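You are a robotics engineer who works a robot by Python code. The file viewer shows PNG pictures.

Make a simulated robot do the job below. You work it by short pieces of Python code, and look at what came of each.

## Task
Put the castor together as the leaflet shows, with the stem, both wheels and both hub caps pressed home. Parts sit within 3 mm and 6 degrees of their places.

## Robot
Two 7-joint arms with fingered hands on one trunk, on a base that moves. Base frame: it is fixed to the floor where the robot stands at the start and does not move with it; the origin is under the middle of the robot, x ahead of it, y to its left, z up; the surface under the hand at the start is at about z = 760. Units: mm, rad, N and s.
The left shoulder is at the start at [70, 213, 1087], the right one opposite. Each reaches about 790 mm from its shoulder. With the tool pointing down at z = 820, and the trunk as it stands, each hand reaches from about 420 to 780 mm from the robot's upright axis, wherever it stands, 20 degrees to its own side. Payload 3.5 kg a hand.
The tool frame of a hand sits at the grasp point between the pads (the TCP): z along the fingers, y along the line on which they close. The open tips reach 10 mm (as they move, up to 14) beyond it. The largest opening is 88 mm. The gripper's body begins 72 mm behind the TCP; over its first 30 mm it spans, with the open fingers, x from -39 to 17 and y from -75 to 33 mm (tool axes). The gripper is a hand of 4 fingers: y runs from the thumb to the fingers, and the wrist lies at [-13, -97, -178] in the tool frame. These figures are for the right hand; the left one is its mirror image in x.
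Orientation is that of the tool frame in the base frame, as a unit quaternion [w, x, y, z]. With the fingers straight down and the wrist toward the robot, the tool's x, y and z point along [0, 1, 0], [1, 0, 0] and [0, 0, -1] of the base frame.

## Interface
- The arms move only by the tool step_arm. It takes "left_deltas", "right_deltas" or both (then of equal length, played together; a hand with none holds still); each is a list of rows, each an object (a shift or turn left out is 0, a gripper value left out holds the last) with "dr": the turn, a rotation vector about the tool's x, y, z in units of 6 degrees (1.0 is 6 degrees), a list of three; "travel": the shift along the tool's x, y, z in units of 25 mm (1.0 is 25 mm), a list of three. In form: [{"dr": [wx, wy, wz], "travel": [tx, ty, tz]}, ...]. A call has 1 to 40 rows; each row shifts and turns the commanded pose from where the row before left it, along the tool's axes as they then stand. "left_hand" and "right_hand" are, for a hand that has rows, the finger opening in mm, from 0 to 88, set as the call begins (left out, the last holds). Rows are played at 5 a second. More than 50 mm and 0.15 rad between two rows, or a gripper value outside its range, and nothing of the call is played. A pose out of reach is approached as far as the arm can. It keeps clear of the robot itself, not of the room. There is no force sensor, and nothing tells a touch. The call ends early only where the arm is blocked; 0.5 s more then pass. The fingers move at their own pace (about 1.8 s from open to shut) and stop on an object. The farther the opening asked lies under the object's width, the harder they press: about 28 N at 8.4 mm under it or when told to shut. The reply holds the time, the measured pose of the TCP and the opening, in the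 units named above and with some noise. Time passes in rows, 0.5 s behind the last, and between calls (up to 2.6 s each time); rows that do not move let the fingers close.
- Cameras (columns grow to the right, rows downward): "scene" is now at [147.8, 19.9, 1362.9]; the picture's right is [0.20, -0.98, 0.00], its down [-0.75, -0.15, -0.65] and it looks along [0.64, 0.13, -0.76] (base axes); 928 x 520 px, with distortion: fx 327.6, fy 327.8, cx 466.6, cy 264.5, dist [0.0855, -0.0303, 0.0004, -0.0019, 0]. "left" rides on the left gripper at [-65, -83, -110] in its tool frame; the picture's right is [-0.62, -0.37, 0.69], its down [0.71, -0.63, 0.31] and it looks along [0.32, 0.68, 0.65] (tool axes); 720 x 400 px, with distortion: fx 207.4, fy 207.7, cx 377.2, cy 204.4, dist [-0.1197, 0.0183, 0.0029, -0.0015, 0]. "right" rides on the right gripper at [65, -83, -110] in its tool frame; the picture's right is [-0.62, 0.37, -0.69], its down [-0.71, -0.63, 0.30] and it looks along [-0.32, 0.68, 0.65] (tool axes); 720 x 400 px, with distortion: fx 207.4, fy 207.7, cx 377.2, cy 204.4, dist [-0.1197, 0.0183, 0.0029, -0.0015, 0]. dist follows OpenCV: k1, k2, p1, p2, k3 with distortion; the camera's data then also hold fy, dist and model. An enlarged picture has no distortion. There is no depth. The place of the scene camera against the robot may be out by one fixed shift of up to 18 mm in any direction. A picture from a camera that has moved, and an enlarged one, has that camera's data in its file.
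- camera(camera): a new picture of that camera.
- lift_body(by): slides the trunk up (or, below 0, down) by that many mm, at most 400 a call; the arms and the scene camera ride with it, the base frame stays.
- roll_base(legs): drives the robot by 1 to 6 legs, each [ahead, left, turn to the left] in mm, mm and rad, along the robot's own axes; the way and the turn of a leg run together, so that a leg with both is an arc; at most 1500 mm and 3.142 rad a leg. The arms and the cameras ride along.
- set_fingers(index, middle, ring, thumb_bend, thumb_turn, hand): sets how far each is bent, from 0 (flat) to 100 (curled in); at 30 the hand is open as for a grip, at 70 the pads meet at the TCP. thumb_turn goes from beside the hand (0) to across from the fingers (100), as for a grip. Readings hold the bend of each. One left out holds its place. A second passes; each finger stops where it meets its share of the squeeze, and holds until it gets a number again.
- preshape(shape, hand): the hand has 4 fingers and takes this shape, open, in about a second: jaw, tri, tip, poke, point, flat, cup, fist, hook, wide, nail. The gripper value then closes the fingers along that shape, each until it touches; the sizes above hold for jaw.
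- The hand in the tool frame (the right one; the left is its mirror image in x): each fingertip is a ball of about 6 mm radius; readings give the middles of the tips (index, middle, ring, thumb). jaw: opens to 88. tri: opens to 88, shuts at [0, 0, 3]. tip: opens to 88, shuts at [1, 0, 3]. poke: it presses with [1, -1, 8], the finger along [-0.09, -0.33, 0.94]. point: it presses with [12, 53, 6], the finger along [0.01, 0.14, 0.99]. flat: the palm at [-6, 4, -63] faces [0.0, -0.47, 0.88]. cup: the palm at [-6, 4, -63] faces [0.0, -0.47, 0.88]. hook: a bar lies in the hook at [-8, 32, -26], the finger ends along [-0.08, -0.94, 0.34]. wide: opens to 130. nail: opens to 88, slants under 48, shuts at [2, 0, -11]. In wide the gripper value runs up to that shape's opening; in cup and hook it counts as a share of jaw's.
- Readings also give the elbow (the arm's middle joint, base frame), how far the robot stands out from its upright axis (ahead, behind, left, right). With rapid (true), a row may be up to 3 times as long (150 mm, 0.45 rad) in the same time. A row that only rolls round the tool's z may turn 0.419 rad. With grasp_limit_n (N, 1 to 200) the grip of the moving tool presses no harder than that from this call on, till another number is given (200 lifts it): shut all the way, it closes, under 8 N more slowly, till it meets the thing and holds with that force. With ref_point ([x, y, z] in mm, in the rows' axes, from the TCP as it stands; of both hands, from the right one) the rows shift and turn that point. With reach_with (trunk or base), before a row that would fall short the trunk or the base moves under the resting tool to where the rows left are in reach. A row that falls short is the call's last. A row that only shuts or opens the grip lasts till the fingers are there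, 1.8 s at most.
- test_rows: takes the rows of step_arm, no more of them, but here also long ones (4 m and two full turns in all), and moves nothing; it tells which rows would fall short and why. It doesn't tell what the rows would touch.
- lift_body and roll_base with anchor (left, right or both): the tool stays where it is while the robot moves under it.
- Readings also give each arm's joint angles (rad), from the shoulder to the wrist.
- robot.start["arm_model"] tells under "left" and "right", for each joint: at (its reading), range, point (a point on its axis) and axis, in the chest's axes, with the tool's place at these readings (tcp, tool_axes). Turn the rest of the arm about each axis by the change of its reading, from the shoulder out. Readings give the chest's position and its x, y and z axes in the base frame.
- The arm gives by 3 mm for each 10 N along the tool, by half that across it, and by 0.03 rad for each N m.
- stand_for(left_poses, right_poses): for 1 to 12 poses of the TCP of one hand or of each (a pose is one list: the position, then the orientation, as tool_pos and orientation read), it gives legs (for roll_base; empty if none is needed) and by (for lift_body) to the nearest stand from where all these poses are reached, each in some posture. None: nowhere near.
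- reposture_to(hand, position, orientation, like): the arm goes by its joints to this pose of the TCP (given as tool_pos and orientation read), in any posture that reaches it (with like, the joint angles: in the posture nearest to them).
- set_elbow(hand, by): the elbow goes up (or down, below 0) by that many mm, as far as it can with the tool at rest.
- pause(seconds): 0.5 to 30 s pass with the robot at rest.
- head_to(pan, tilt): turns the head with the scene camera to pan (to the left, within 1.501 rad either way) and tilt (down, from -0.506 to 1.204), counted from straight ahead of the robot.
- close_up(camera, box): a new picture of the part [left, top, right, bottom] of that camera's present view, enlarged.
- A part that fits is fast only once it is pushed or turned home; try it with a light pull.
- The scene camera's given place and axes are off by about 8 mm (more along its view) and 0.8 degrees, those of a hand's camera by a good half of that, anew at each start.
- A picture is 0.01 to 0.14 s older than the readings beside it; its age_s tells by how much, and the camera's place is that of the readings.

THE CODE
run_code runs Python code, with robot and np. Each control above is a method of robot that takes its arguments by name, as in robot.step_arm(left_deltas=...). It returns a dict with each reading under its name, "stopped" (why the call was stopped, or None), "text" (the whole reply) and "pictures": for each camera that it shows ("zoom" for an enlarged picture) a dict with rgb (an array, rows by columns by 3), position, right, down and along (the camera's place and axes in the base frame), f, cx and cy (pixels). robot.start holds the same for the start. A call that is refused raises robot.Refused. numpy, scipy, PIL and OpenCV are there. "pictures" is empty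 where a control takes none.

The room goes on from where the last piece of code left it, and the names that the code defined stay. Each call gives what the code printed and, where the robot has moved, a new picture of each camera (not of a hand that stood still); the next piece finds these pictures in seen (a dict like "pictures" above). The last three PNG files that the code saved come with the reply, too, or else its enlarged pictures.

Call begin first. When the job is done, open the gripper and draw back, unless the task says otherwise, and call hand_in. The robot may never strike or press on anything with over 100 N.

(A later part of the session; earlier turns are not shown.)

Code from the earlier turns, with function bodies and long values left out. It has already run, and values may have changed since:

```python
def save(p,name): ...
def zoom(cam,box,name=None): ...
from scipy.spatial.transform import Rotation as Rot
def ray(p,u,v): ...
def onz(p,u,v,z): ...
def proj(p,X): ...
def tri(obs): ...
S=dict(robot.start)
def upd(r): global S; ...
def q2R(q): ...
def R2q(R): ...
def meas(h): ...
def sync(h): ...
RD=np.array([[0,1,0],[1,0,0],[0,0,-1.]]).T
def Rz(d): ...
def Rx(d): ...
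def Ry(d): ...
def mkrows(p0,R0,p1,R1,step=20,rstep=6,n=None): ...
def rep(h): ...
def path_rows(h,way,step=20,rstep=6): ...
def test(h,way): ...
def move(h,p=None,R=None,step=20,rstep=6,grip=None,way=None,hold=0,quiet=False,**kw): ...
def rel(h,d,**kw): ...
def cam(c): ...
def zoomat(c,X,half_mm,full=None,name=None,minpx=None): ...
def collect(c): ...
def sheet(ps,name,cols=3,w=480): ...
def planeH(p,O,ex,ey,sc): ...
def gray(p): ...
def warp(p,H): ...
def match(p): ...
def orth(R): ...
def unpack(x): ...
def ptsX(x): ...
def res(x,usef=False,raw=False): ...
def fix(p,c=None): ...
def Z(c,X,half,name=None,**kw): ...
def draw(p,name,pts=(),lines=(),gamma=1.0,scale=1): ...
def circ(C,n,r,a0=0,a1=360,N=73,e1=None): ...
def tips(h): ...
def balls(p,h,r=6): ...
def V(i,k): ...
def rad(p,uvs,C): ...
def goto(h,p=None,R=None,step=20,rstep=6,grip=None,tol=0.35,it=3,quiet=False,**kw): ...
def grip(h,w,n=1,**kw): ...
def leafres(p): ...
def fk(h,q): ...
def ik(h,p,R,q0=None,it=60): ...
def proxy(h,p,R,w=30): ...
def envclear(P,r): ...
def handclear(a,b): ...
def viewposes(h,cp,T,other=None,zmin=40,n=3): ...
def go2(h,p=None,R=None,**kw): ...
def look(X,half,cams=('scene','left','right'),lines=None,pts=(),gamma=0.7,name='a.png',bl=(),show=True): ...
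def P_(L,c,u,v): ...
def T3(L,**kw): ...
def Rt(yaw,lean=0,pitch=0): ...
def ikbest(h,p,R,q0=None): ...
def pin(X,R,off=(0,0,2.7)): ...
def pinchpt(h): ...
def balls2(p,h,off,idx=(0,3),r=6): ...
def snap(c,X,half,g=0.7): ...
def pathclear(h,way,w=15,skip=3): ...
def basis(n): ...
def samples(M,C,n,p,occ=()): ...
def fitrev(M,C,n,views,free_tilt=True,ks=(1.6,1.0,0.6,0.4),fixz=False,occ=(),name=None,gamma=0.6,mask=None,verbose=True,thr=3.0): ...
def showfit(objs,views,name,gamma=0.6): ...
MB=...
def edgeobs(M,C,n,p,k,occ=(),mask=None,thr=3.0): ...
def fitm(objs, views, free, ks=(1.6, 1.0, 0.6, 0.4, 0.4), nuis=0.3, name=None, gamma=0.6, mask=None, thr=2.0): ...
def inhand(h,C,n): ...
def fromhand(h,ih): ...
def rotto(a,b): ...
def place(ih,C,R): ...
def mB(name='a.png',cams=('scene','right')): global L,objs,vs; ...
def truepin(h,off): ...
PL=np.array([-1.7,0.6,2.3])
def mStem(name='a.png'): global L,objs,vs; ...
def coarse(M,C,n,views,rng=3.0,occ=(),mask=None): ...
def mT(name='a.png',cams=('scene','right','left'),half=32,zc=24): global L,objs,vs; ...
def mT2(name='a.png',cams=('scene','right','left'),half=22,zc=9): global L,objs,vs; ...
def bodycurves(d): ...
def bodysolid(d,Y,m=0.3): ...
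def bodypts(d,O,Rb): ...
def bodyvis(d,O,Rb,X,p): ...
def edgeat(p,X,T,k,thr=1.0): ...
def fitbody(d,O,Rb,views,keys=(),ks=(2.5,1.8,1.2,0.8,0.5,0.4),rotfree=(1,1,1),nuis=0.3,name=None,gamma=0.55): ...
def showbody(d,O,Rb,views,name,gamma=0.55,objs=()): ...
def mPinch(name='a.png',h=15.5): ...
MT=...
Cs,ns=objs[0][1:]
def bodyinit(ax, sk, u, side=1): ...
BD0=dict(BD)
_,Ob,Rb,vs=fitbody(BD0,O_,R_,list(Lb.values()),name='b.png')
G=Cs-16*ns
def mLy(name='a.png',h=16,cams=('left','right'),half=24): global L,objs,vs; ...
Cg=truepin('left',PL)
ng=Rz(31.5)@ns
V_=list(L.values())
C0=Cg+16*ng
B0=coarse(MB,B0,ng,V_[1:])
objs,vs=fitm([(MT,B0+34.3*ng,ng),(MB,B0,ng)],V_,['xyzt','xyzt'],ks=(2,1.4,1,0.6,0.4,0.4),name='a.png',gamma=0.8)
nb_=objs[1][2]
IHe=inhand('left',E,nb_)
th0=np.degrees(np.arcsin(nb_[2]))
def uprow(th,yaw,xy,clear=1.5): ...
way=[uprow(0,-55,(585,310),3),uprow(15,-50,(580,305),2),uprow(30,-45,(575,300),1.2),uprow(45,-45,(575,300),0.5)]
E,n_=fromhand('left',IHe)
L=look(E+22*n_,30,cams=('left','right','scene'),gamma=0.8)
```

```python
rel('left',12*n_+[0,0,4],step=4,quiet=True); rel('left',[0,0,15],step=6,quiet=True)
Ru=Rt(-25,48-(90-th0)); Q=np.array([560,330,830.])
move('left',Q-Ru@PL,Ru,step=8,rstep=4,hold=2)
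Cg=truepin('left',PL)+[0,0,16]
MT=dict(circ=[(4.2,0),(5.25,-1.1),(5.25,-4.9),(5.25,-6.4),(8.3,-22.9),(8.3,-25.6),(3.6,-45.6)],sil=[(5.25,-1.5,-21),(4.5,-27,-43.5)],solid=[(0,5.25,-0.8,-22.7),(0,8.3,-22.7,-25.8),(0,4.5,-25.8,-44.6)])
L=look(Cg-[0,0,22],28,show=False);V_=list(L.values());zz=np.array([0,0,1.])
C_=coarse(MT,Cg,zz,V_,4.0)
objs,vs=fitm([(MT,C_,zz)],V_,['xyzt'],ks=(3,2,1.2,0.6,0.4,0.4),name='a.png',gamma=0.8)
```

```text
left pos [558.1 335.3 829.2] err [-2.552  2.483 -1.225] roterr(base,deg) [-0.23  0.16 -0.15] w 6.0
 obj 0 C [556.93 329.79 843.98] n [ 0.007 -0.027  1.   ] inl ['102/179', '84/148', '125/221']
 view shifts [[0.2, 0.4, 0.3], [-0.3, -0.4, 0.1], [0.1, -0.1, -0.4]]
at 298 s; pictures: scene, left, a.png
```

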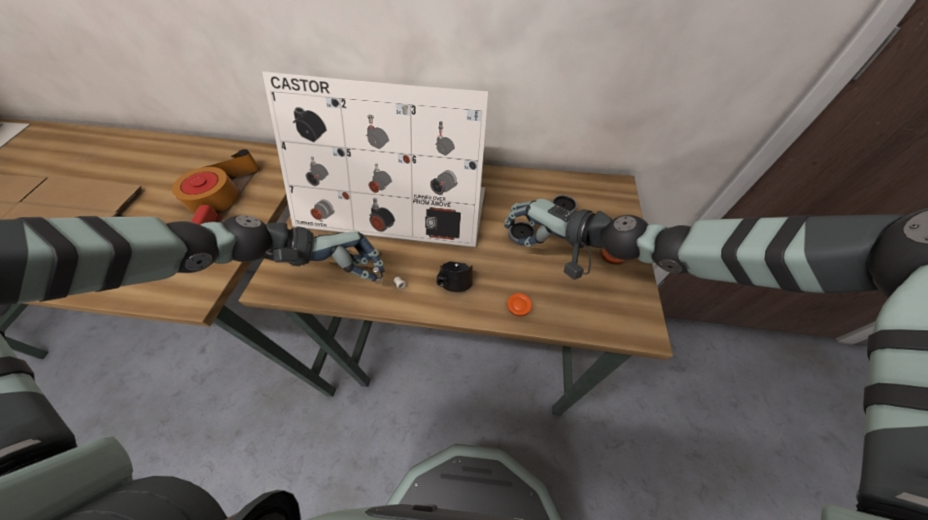

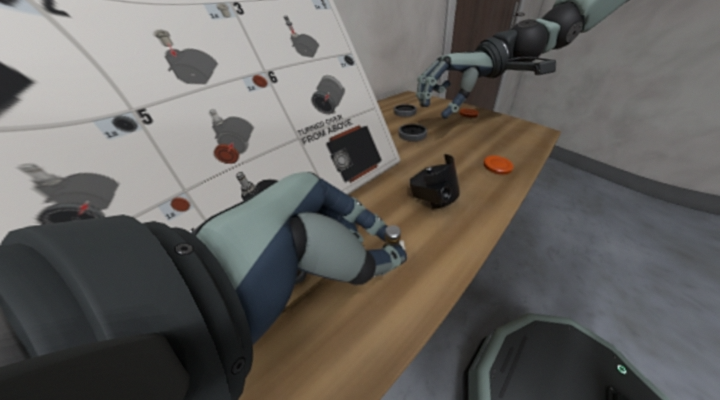

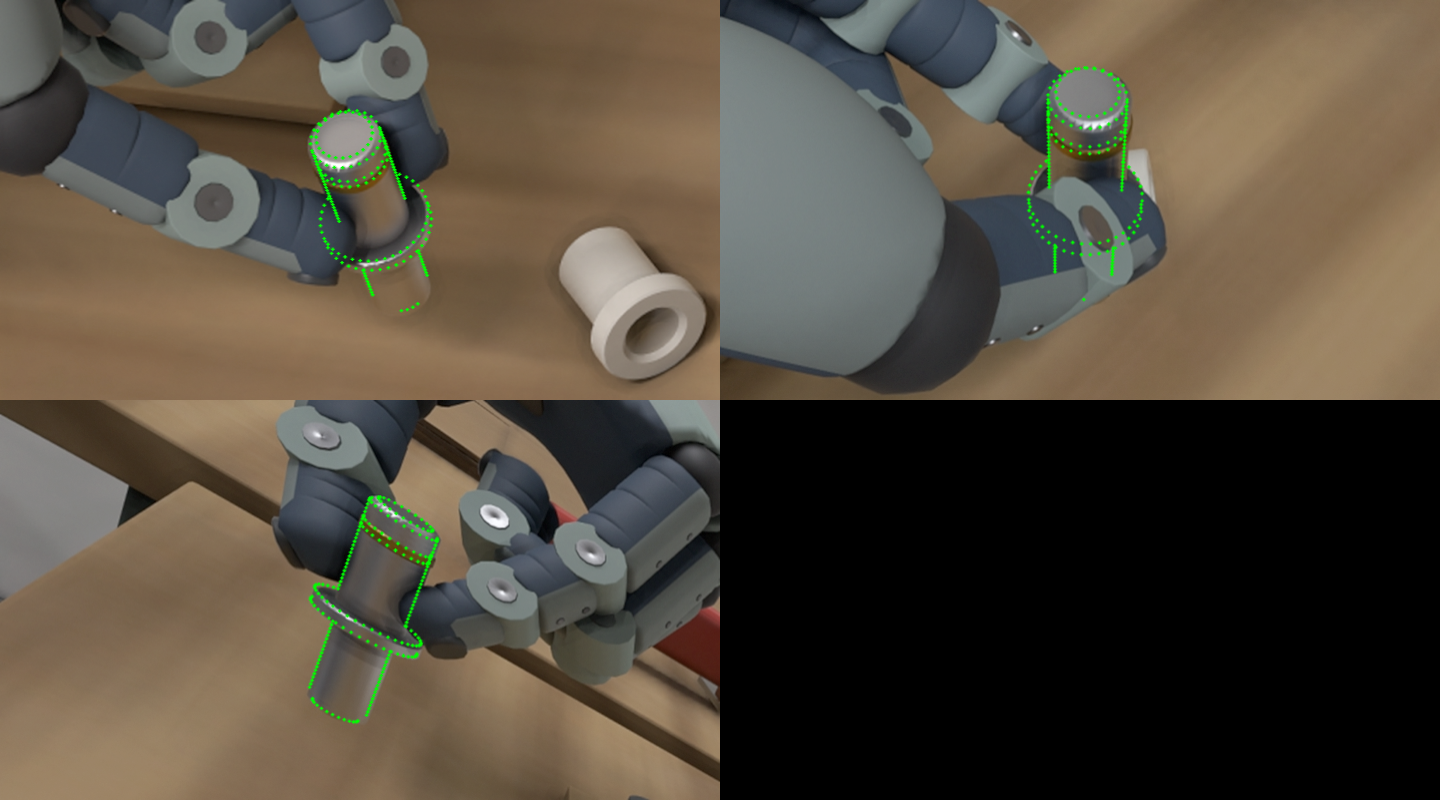

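```python
IH=inhand('left',*objs[0][1:])
Ru=Rz(25)@rotto(objs[0][2],zz)@meas('left')[1]
CUP=np.array([635.0,435.6,781.5])
way=[(place(IH,[600,400,848],Ru),Ru),(place(IH,CUP+[0,0,60],Ru),Ru),(place(IH,CUP+[0,0,45.6+6],Ru),Ru)]
print(pathclear('left',way+[(place(IH,CUP+[0,0,31],Ru),Ru)]),test('left',way+[(place(IH,CUP+[0,0,31],Ru),Ru)])[:50])
sync('left'); move('left',way=way[:2],step=9,rstep=4); go2('left',*way[2],step=4,hold=2)
MC=dict(circ=[(10,0),(5.8,0),(10,-14.5)],sil=[(10,-1,-13)],solid=[(5.6,10,0,-15)])
def mC(name='a.png',cams=('scene','right'),half=32,zc=20):
    global objs,vs,L
    L=look(CUP+[0,0,zc],half,cams=cams,show=False);V_=list(L.values())
    C_,n_=fromhand('left',IH);C_=coarse(MT,C_,n_,V_,4)
    B_=coarse(MC,CUP,zz,V_,2.5,occ=[(MT,C_,n_)])
    objs,vs=fitm([(MC,B_,zz),(MT,C_,n_)],V_,['xyz','xyzt'],name=name,gamma=0.7)
    e=objs[1][1]-45.6*objs[1][2]-objs[0][1]; print('pin end - cup top',e.round(2)); return e
e=mC()
```

```text
[[65.0, 89.0], [60.0, 57.0], [52.0, 53.0], [31.0, 42.0]] every row is in reach
left fingertips at the last 
left pos [635.  441.1 827.5] err [0.996 0.333 0.915] roterr(base,deg) [-0.08  0.1  -0.09] w 6.0
left pos [633.4 438.1 817.9] err [-0.604 -2.667 -0.285] roterr(base,deg) [-0.08  0.1  -0.09] w 6.0
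 obj 0 C [634.85 435.09 780.41] n [-0.  0.  1.] inl ['91/120', '104/135']
 obj 1 C [633.39 433.65 833.33] n [0.02  0.007 1.   ] inl ['117/194', '144/230']
 view shifts [[0.0, -0.0, 0.0], [-0.0, 0.0, -0.0]]
pin end - cup top [-2.38 -1.76  7.32]
at 304 s; pictures: scene, left, a.png
```

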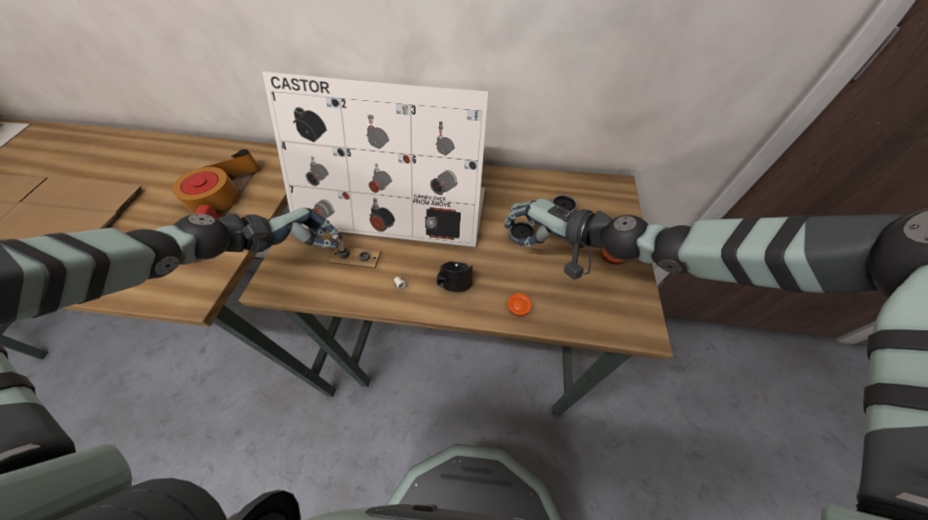

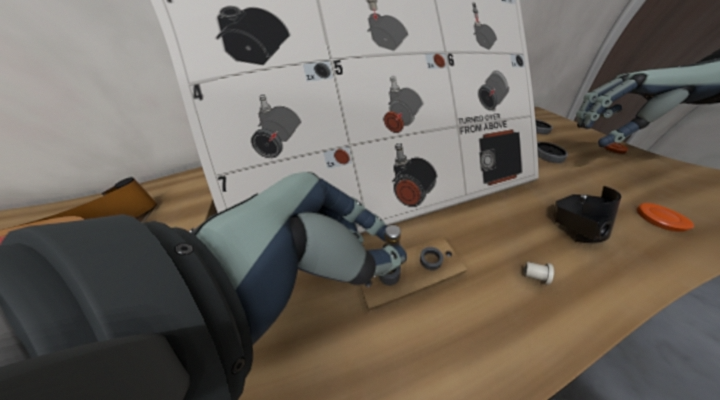

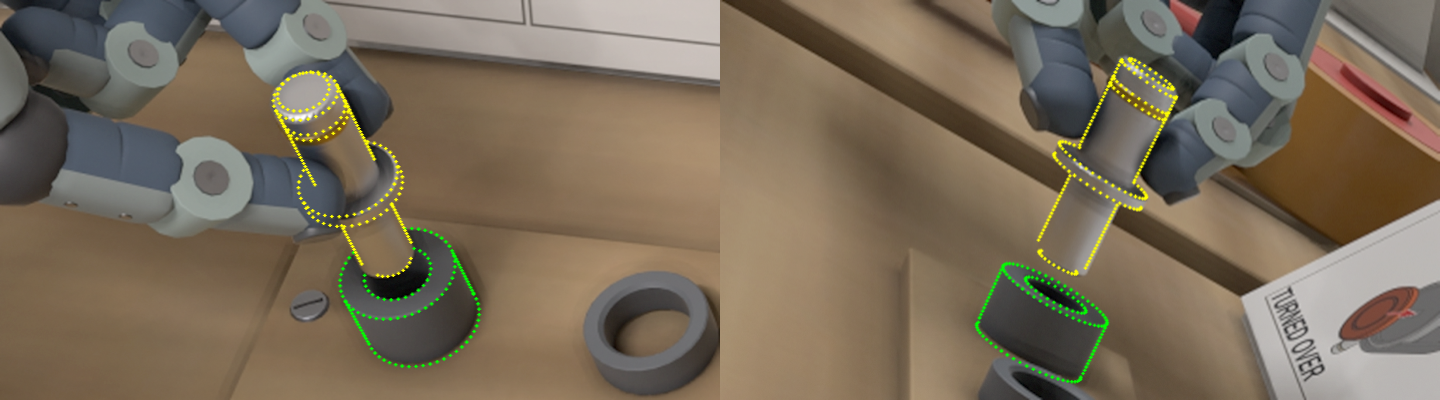

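```python
CUP=objs[0][1].copy(); IH=inhand('left',*objs[1][1:])
rel('left',[-e[0],-e[1],2-e[2]],step=2,hold=2); e=mC()
for i in range(4):
    if np.hypot(*e[:2])<0.9: break
    rel('left',[-0.6*e[0],-0.6*e[1],0.6*(2-e[2])],hold=2); e=mC()
if np.hypot(*e[:2])<0.9:
    rel('left',[-0.5*e[0],-0.5*e[1],-4-e[2]],step=1.5,hold=2); e=mC()
    if e[2]<-2.5 and np.hypot(*e[:2])<1.5:
        rel('left',[-0.5*e[0],-0.5*e[1],-12-e[2]],step=2,hold=2); e=mC('a.png',half=28,zc=15)
        if e[2]<-9:
            grip('left',14,3); grip('left',30,3); L=look(CUP+[0,0,12],28,name='b.png',cams=('scene','right'))
```

```text
left pos [635.1 442.4 814.2] err [-1.285 -0.127  1.339] roterr(base,deg) [-0.08  0.1  -0.09] w 6.0
 obj 0 C [634.67 434.93 780.54] n [-0.  0.  1.] inl ['91/120', '88/128']
 obj 1 C [635.45 435.52 828.53] n [0.015 0.004 1.   ] inl ['113/195', '138/226']
 view shifts [[0.1, -0.1, 0.0], [-0.1, 0.1, -0.0]]
pin end - cup top [0.08 0.43 2.39]
left pos [636.1 440.6 806.5] err [-0.246 -1.713  0.034] roterr(base,deg) [-0.08  0.1  -0.09] w 6.0
 obj 0 C [634.62 434.85 780.52] n [-0. -0.  1.] inl ['83/117', '93/117']
 obj 1 C [635.29 435.6  820.64] n [0.021 0.018 1.   ] inl ['119/188', '139/207']
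 view shifts [[0.1, -0.1, 0.0], [-0.1, 0.1, -0.0]]
pin end - cup top [-0.29 -0.06 -5.47]
left pos [635.5 440.2 799.9] err [-0.993 -2.145 -0.033] roterr(base,deg) [-0.08  0.1  -0.09] w 6.1
 obj 0 C [634.92 435.24 780.61] n [ 0. -0.  1.] inl ['79/108', '83/117']
 obj 1 C [637.37 434.57 814.94] n [ 0.064 -0.019  0.998] inl ['105/176', '122/193']
 view shifts [[-0.0, -0.1, -0.1], [0.0, 0.1, 0.1]]
pin end - cup top [ -0.44   0.19 -11.17]
left w 12.4 [[0.0, 13.9, 3.3], [8.2, -3.0, -39.4], [20.7, -5.5, -46.9], [-1.0, -14.4, 3.2]] [62.0, 93.0, 95.0, 64.0, 100.0]
left w 27.1 [[-0.5, 20.6, 3.6], [8.2, -3.0, -39.4], [20.7, -5.5, -46.9], [-0.2, -21.8, 2.9]] [56.0, 93.0, 95.0, 57.0, 100.0]
at 311 s; pictures: scene, left, a.png, b.png
```

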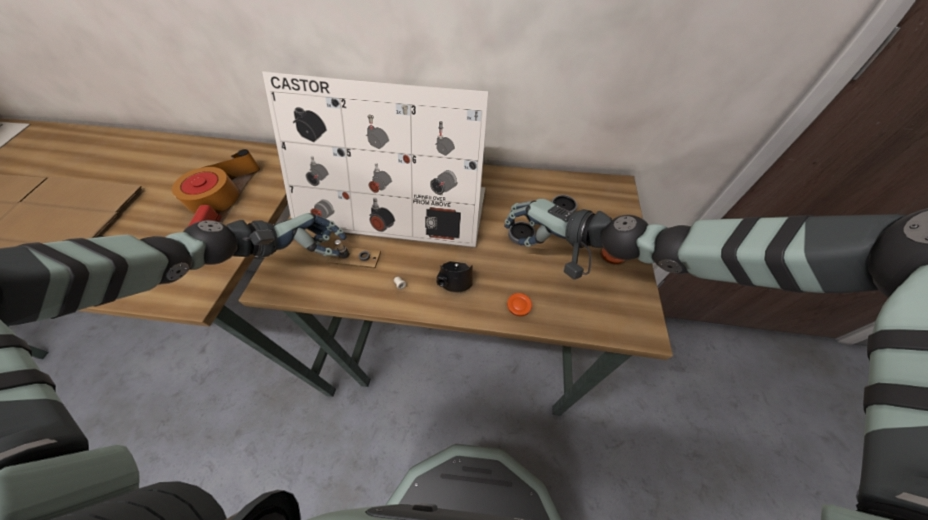

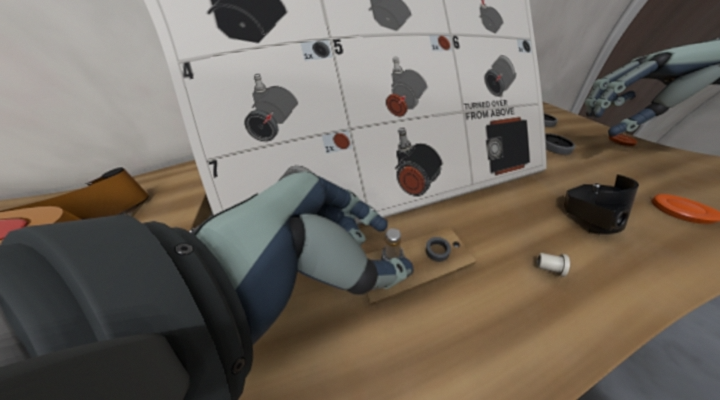

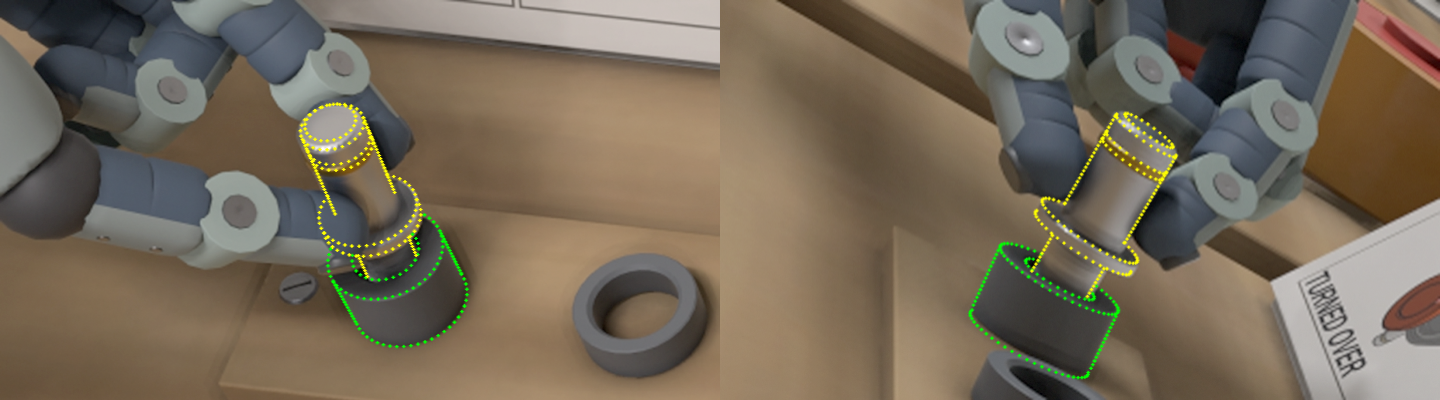

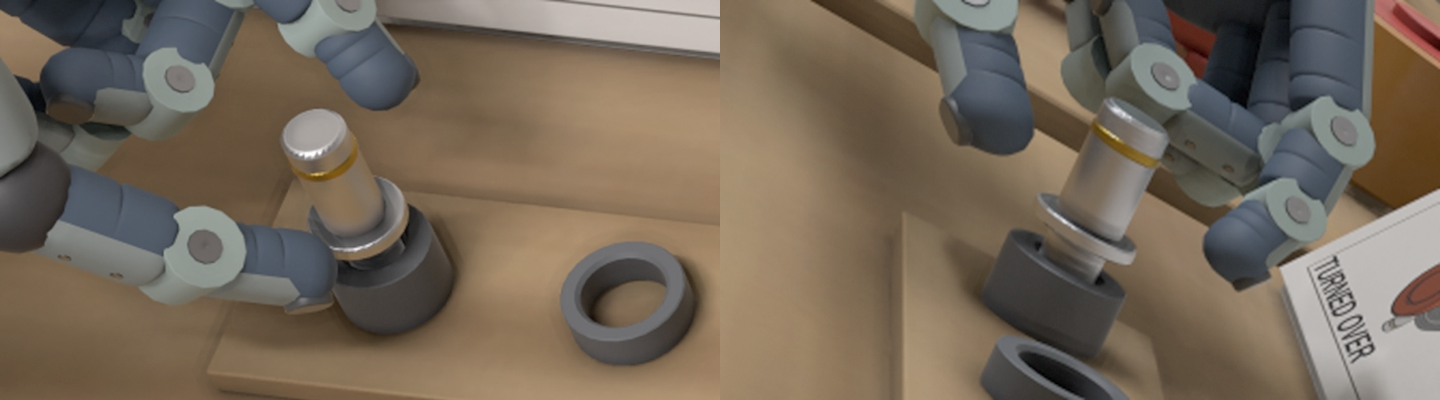

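```python
rel('left',[0,10,45],step=8,quiet=True)
def bodygrasp(O,Rb,alpha=45,v0=11.5,s=1,ysign=1,w0=0.0):
    u,v,w=Rb.T;a=np.radians(alpha);z=-np.cos(a)*v-s*np.sin(a)*w;y=ysign*u;R=np.stack([np.cross(y,z),y,z],1)
    return O+v0*v-0.5*u+w0*w,orth(R)
Xg,Rg=bodygrasp(Ob,Rb);print(Xg,Rg[:,2])
oth=proxy('right',pin(Xg,Rg),Rg,65)
for cp in([545,380,900],[520,360,880]):
    vp=viewposes('left',cp,Ob,oth,zmin=60,n=2)
print(test('right',[([640,100,880],None),(Xg+[0,0,70],Rg),(pin(Xg,Rg),Rg)]))
```

```text
[592.984 189.175 786.072] [ 0.391 -0.114 -0.914]
(60, 45, 0) [673.128 289.198 876.621] clear 76 margin 0.6
(75, 30, 15) [666.924 287.088 858.644] clear 68 margin 0.79
(45, 45, 0) [667.263 305.454 856.621] clear 75 margin 0.63
(60, 45, 15) [665.102 296.12  871.449] clear 75 margin 0.61
every row is in reach
right fingertips at the last pose, as now bent (base frame): [[590.0, 212.0, 783.0], [603.0, 211.0, 788.0], [594.0, 189.0, 841.0], [592.0, 170.0, 790.0]]
at 312 s; pictures: scene, left
```

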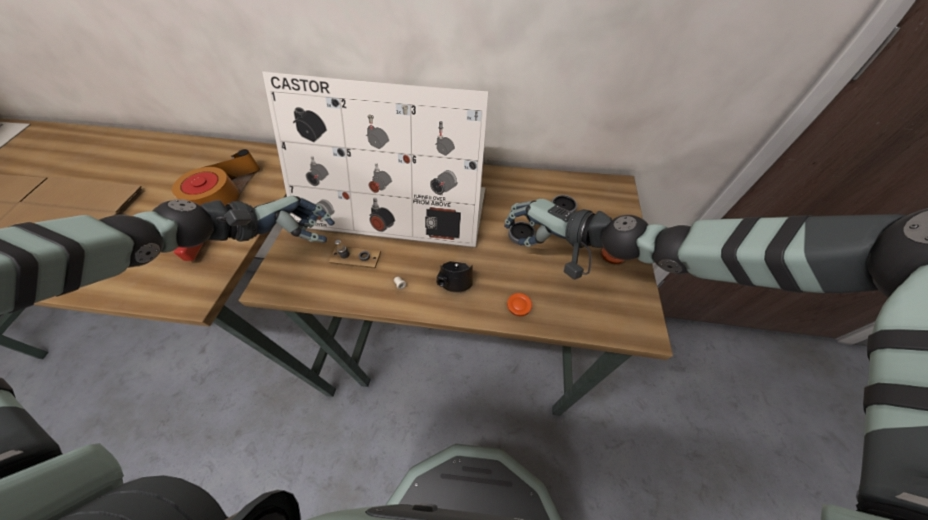

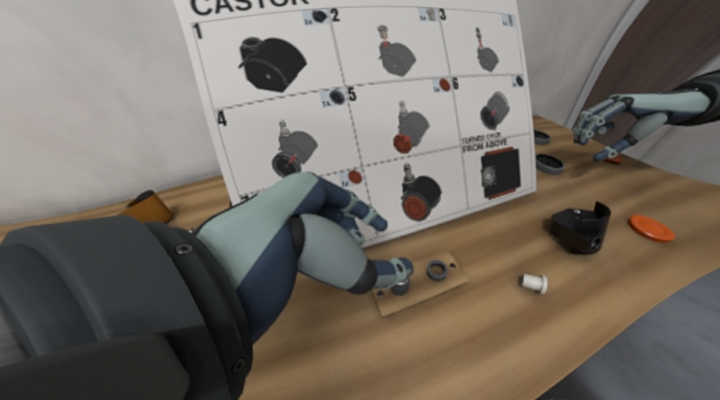

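```python
RVL=Rz(-60)@Ry(-45)@RD
way=[([620,420,900],None),([660,320,885],RVL)]
print(pathclear('left',way),test('left',way)[:60])
sync('left'); move('left',way=way,grip=10)
sync('right'); move('right',way=[([640,90,885],None),(pin(Xg,Rg)-65*Rg[:,2],Rg)],grip=84)
go2('right',pin(Xg,Rg)-28*Rg[:,2],Rg,step=8,hold=2)
print(S['right_fingertips'])
Lb=look(Ob+[0,0,15],55,gamma=0.6,bl=['right'])
```

```text
[[78.0, 65.0], [113.0, 81.0]] every row is in reach
left fingertips at the last pose, as n
left pos [662.6 322.6 882.1] err [ 2.6  2.6 -2.9] roterr(base,deg) [ 0.25 -0.33  0.29] w 9.3
right pos [567.1 199.2 847.7] err [ 0.563  2.337 -0.216] roterr(base,deg) [ 0.17 -0.04 -0.29] w 80.6
right pos [580.  191.2 812.9] err [-0.991 -1.461 -1.217] roterr(base,deg) [-0.07  0.13  0.36] w 80.5
[[6.9, 48.0, 2.1], [-7.3, 47.1, 4.4], [-21.3, -6.2, -46.2], [0.0, -48.6, 1.6]]
at 321 s; pictures: scene, right, left, a.png
```

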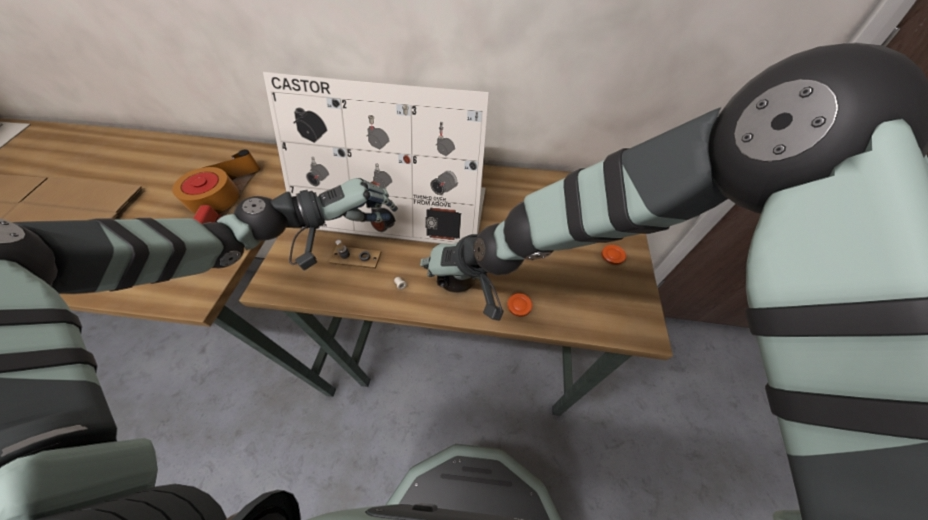

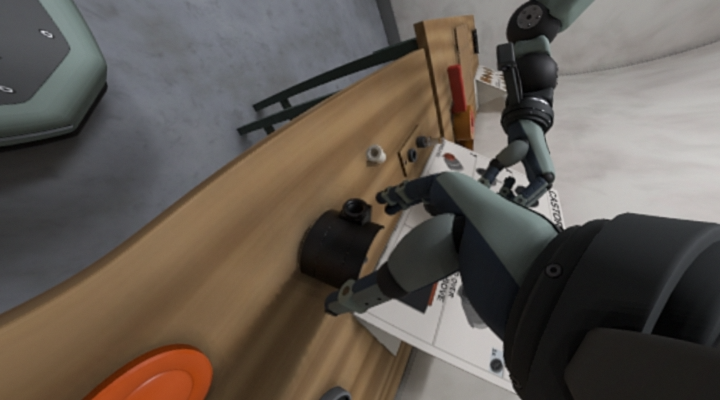

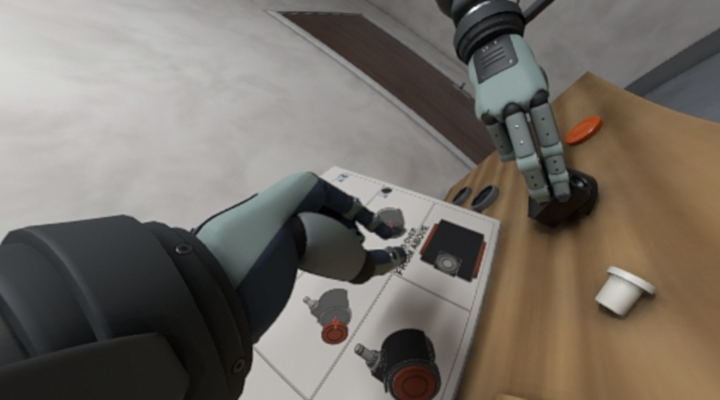

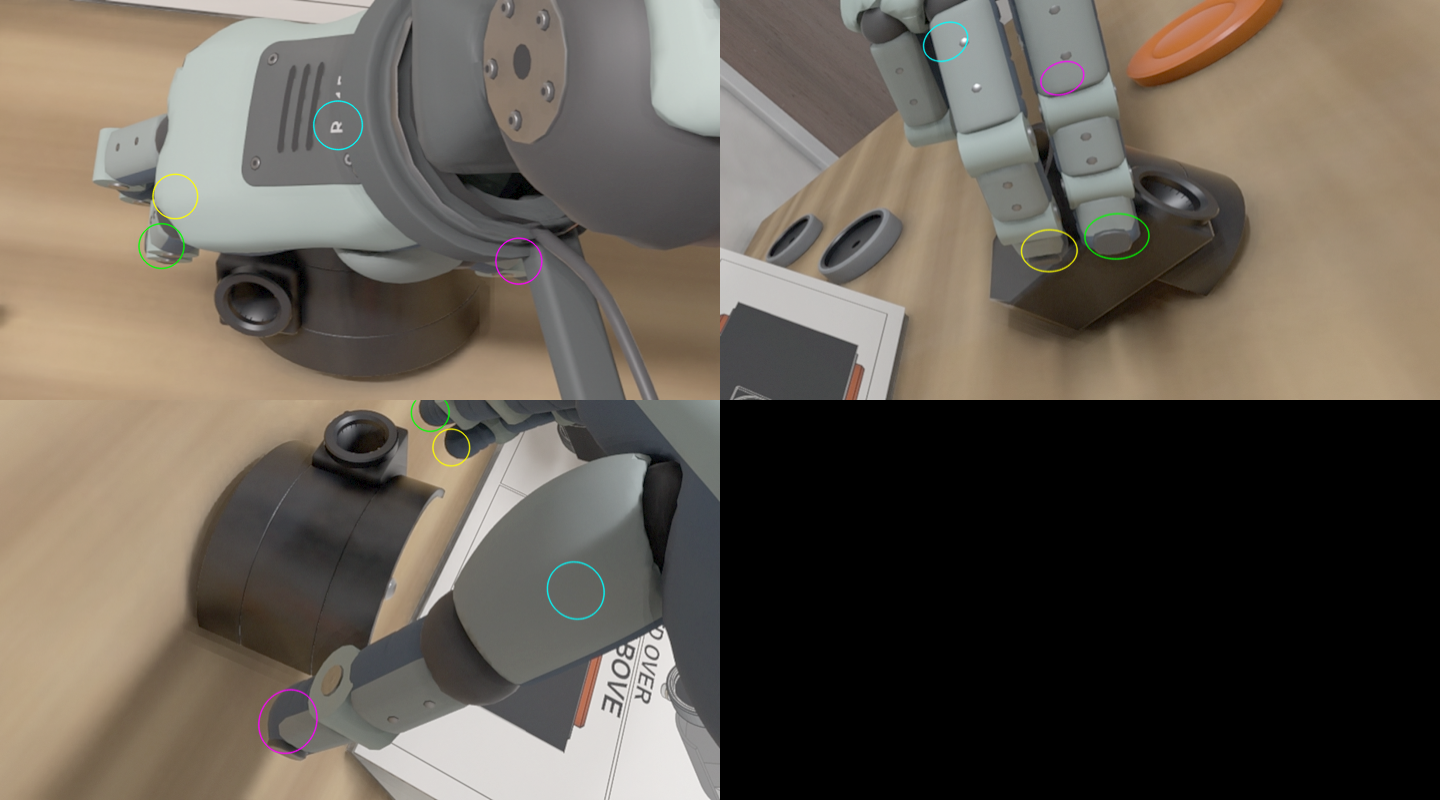

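```python
go2('right',pin(Xg,Rg),Rg,step=5,hold=2)
Lb=look(Ob+[-5,0,5],48,gamma=0.6,bl=['right'],cams=('left','right'))
print((tips('right')-Ob)@Rb)
```

```text
right pos [592.7 189.8 790.8] err [0.771 0.319 2.262] roterr(base,deg) [ 0.05  0.21 -0.21] w 80.5
[[ 47.726  16.841  -1.961]
 [ 46.778   5.143   6.405]
 [ -6.527  30.99   52.096]
 [-48.895  12.572   3.086]]
at 323 s; pictures: scene, right, a.png
```

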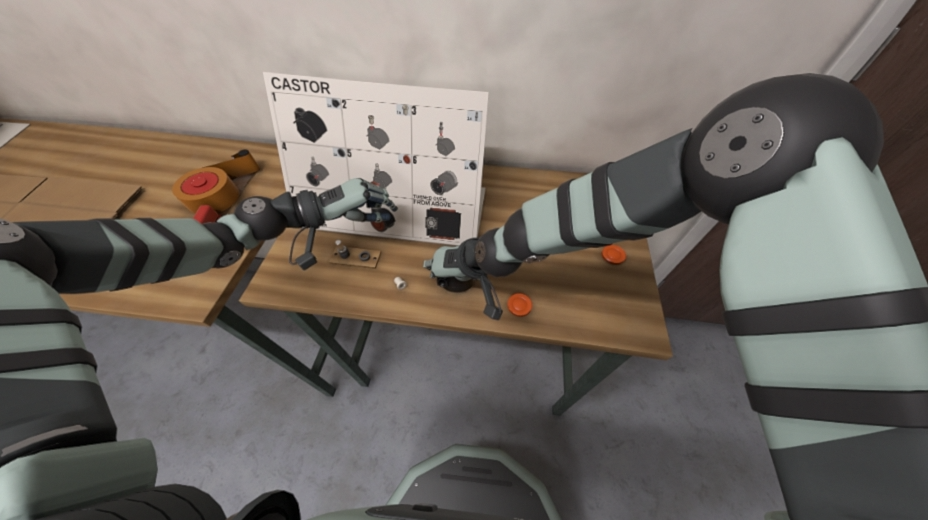

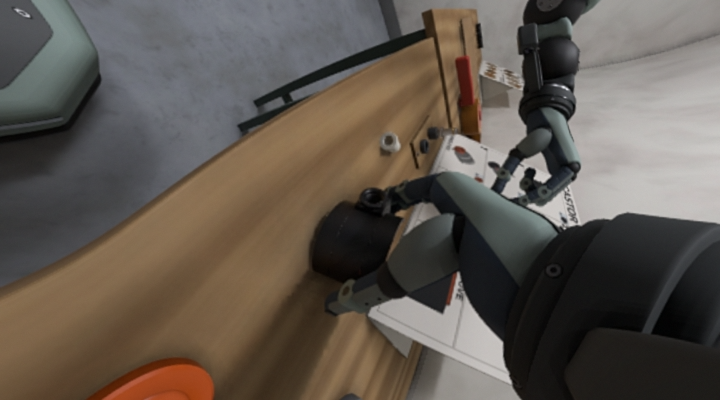

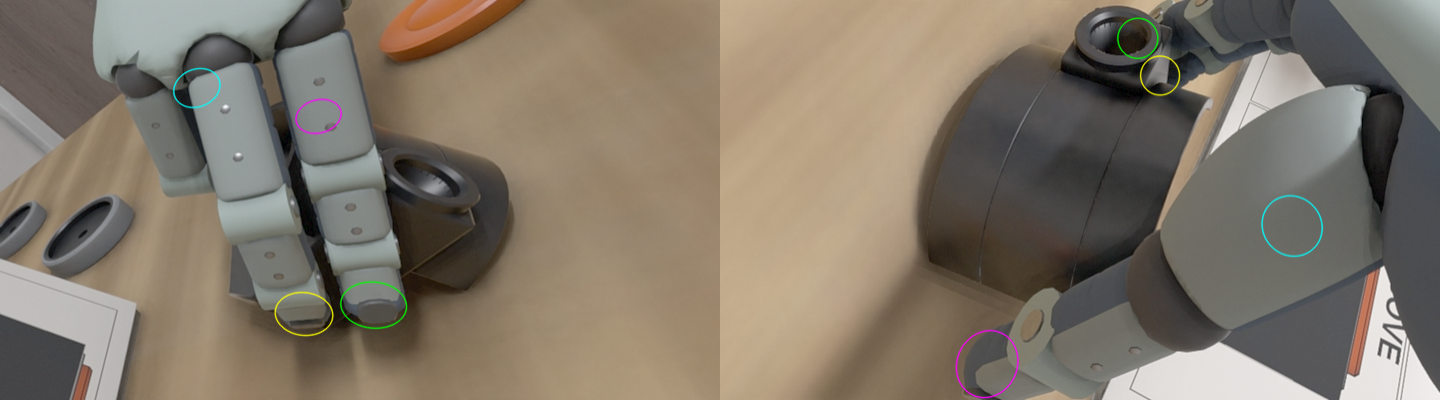

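```python
rel('right',-2.6*Rb[:,2]-0.3*Rb[:,1],step=2,hold=2); print((tips('right')-Ob)@Rb)
grip('right',0,8,grasp_limit_n=6); upd(robot.pause(seconds=1.0))
print((tips('right')-Ob)@Rb,S['right_gripper_width'])
Lb=look(Ob+[-5,0,5],48,gamma=0.6,bl=['right'],cams=('left','right'))
```

```text
right pos [590.7 190.  787.6] err [-0.541  0.66   1.583] roterr(base,deg) [ 0.05  0.21 -0.21] w 80.5
[[ 47.993  17.547  -5.663]
 [ 47.045   5.848   2.702]
 [ -6.261  31.696  48.394]
 [-48.629  13.278  -0.617]]
right w 60.2 [[7.1, 37.3, 3.4], [-6.6, 38.1, 3.2], [-21.0, -3.8, -55.5], [-0.3, -35.4, 1.2]] [41.0, 41.0, 100.0, 45.0, 99.0]
[[ 37.374  16.945  -6.686]
 [ 38.129   7.357   3.105]
 [ -3.771  38.592  54.849]
 [-35.348  13.45   -0.039]] 60.2
at 328 s; pictures: scene, right, a.png
```

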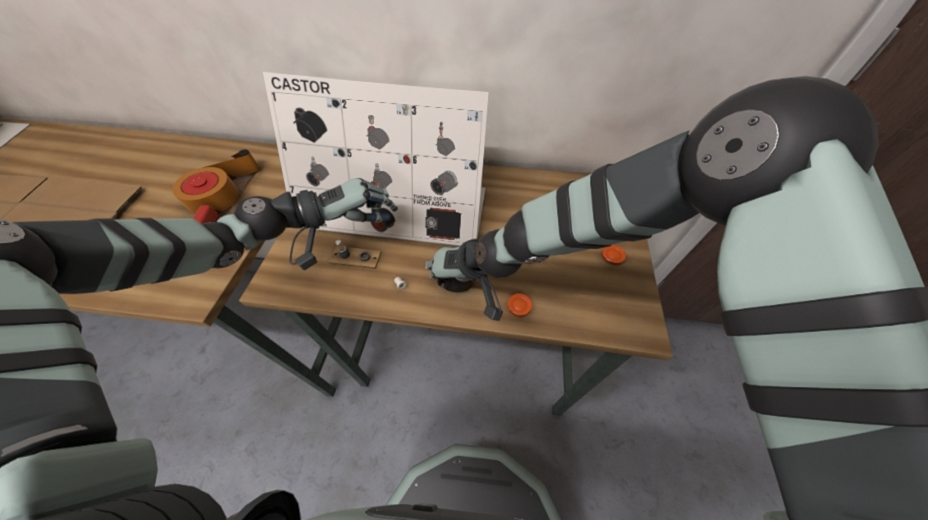

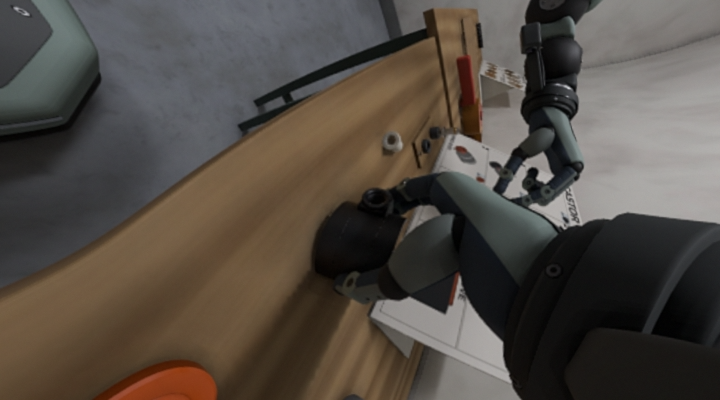

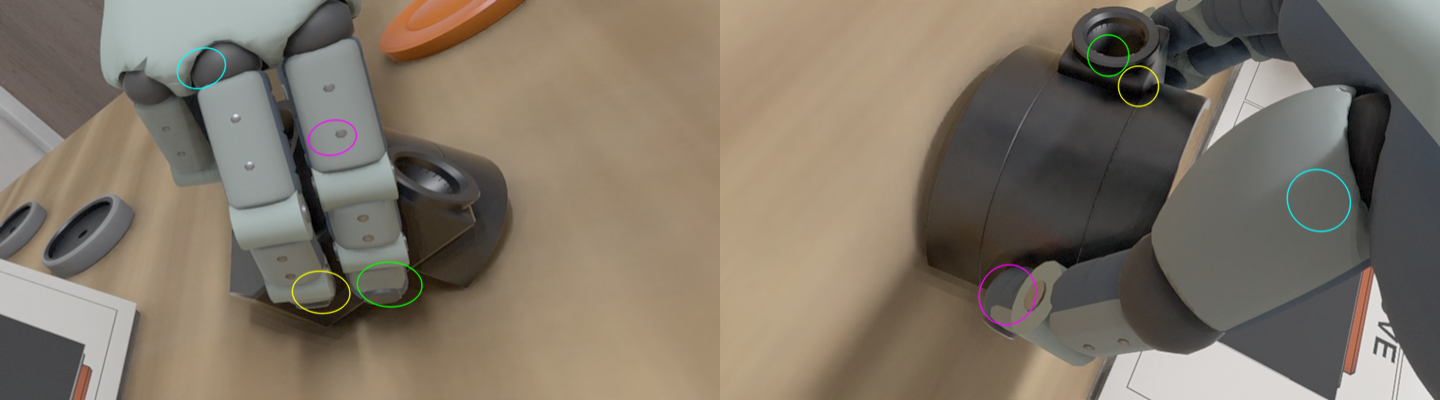

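```python
p_,R_=meas('right'); IB=(R_.T@(Ob-p_),R_.T@Rb)
def bodyfromhand(h='right'): p,R=meas(h); return p+R@IB[0],R@IB[1]
rel('right',[0,0,20],step=4,hold=2)
O_,Rb_=bodyfromhand()
Lb=look(O_+[-5,0,5],48,show=False)
_,O2_,Rb2_,vs=fitbody(BD0,O_,Rb_,list(Lb.values()),name='a.png')
print(O2_-O_,np.degrees(Rot.from_matrix(Rb2_@Rb_.T).as_rotvec()),S['right_gripper_width'])
```

```text
right pos [590.7 190.4 806.1] err [-0.541  1.06   0.083] roterr(base,deg) [ 0.05  0.21 -0.21] w 60.2
body O [602.25 188.5  801.69] u [ 0.09   0.993 -0.078] v [-0.921  0.113  0.372] w [0.378 0.039 0.925] inl 302 / 438 shifts [[-0.0, 0.8, 0.1], [-0.1, -0.2, 0.0], [0.1, -0.5, -0.1]]
[-1.503 -0.087  1.452] [0.26  0.449 0.361] 60.2
at 330 s; pictures: scene, right, a.png
```

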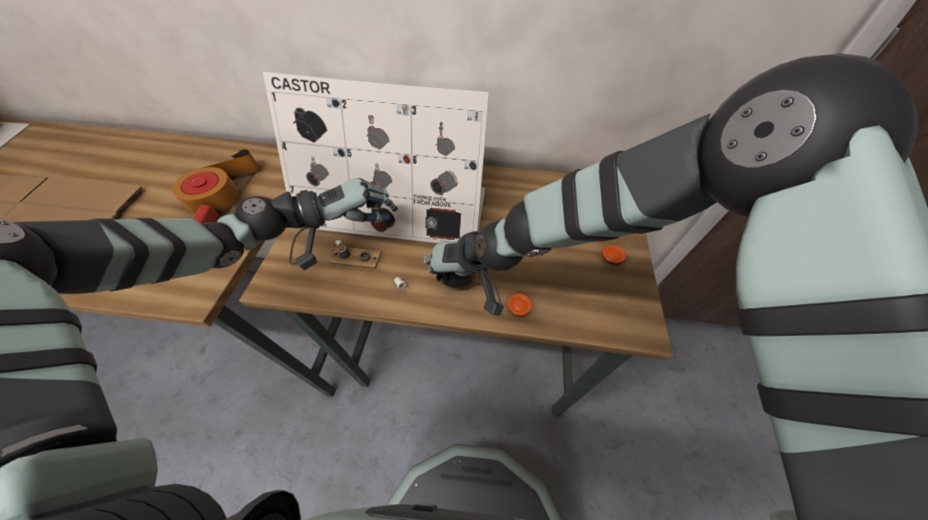

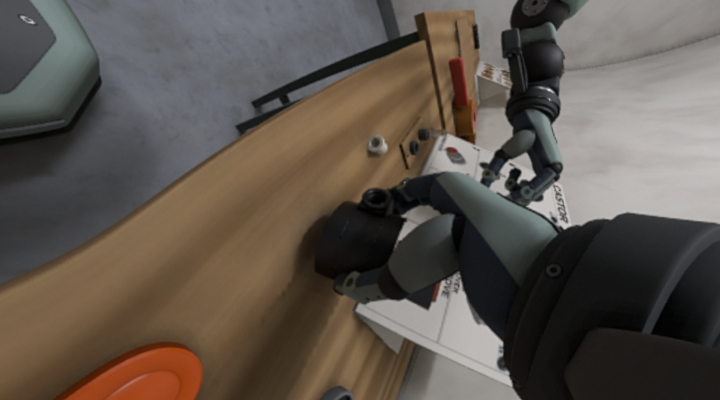

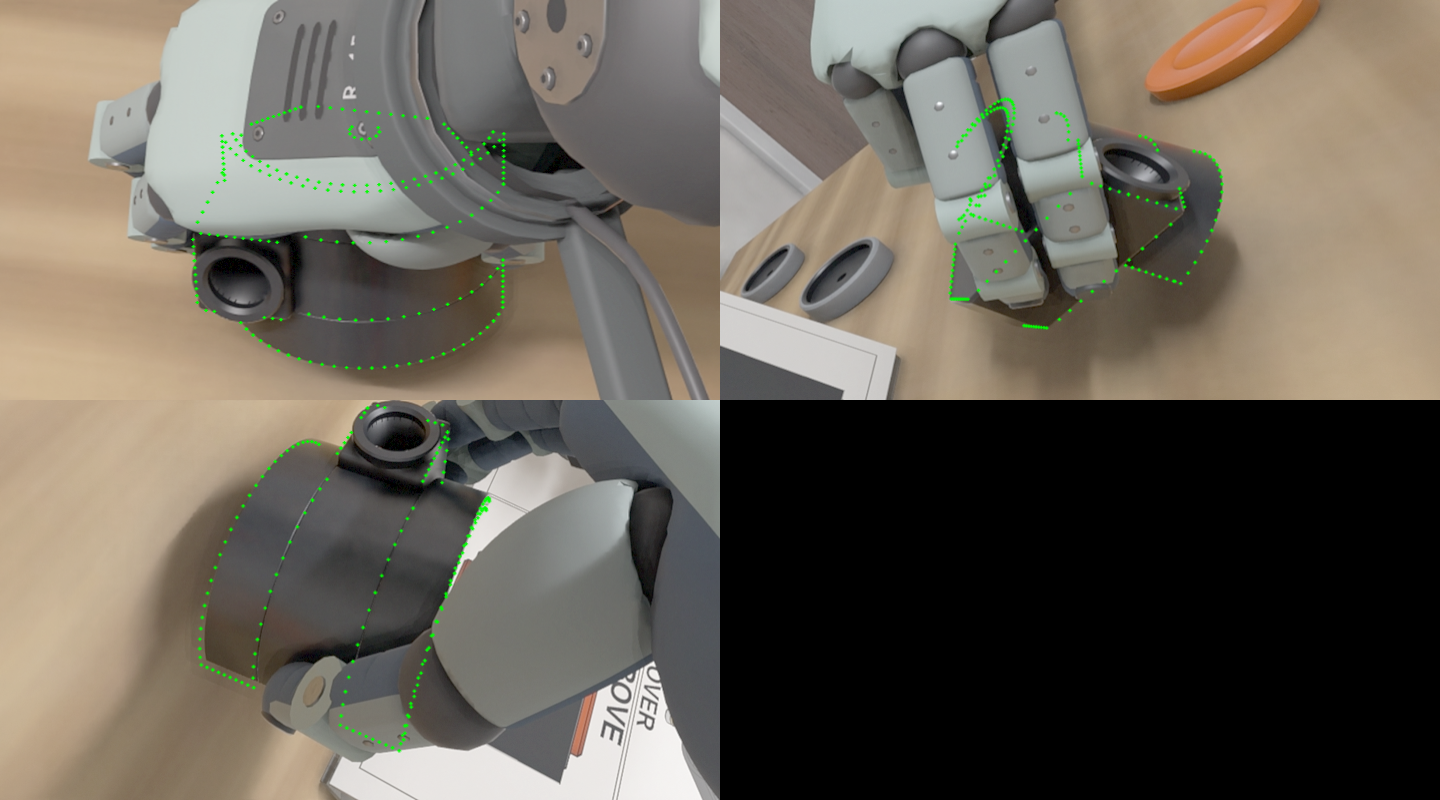

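```python
p_,R_=meas('right'); IB=(R_.T@(O2_-p_),R_.T@Rb2_)
TZ=762.4
RUP=np.array([[1,0,0],[0,0,1],[0,-1,0.]]).T
def bodyat(O,Rb_,IBx=None):
    IBx=IBx or IB; R=orth(Rb_@IBx[1].T); return np.array(O,float)-R@IBx[0],R
def Rbody(yaw,tilt): return Rz(yaw)@Rx(-tilt)@RUP    # tilt>0: top goes to +y at yaw 0, +w turns upward
print(Rbody(84,68).T)
way=[bodyat([605,160,805],Rbody(55,45)),bodyat([620,125,800],Rbody(25,15)),bodyat([625,115,TZ+20.9+8],Rbody(0,0))]
print(pathclear('right',way,65),test('right',way)[:60])
sync('right'); move('right',way=way,step=8,rstep=4,hold=2)
O_,Rb_=bodyfromhand()
Lb=look(O_+[0,0,8],48,show=False)
_,O2_,Rb2_,vs=fitbody(BD0,O_,Rb_,list(Lb.values()),name='a.png')
print(O2_-O_,np.degrees(Rot.from_matrix(Rb2_@Rb_.T).as_rotvec()),S['right_gripper_width'])
```

```text
[[ 0.105  0.995  0.   ]
 [-0.922  0.097  0.375]
 [ 0.373 -0.039  0.927]]
[[52.0, 63.0], [55.0, 23.0], [37.0, 23.0]] every row is in reach
right fingertips at the last pose, as 
right pos [626.1 114.5 805.8] err [ 0.597 -0.719  2.005] roterr(base,deg) [-0.08 -0.19 -0.13] w 59.7
body O [629.11 114.45 792.65] u [ 1.    -0.003  0.029] v [-0.029  0.002  1.   ] w [-0.003 -1.     0.002] inl 404 / 532 shifts [[0.3, -1.0, 0.1], [0.8, 0.1, -0.3], [-1.1, 0.8, 0.2]]
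[ 3.474  0.184 -0.657] [-0.019 -1.45  -0.035] 59.7
at 336 s; pictures: scene, right, a.png
```

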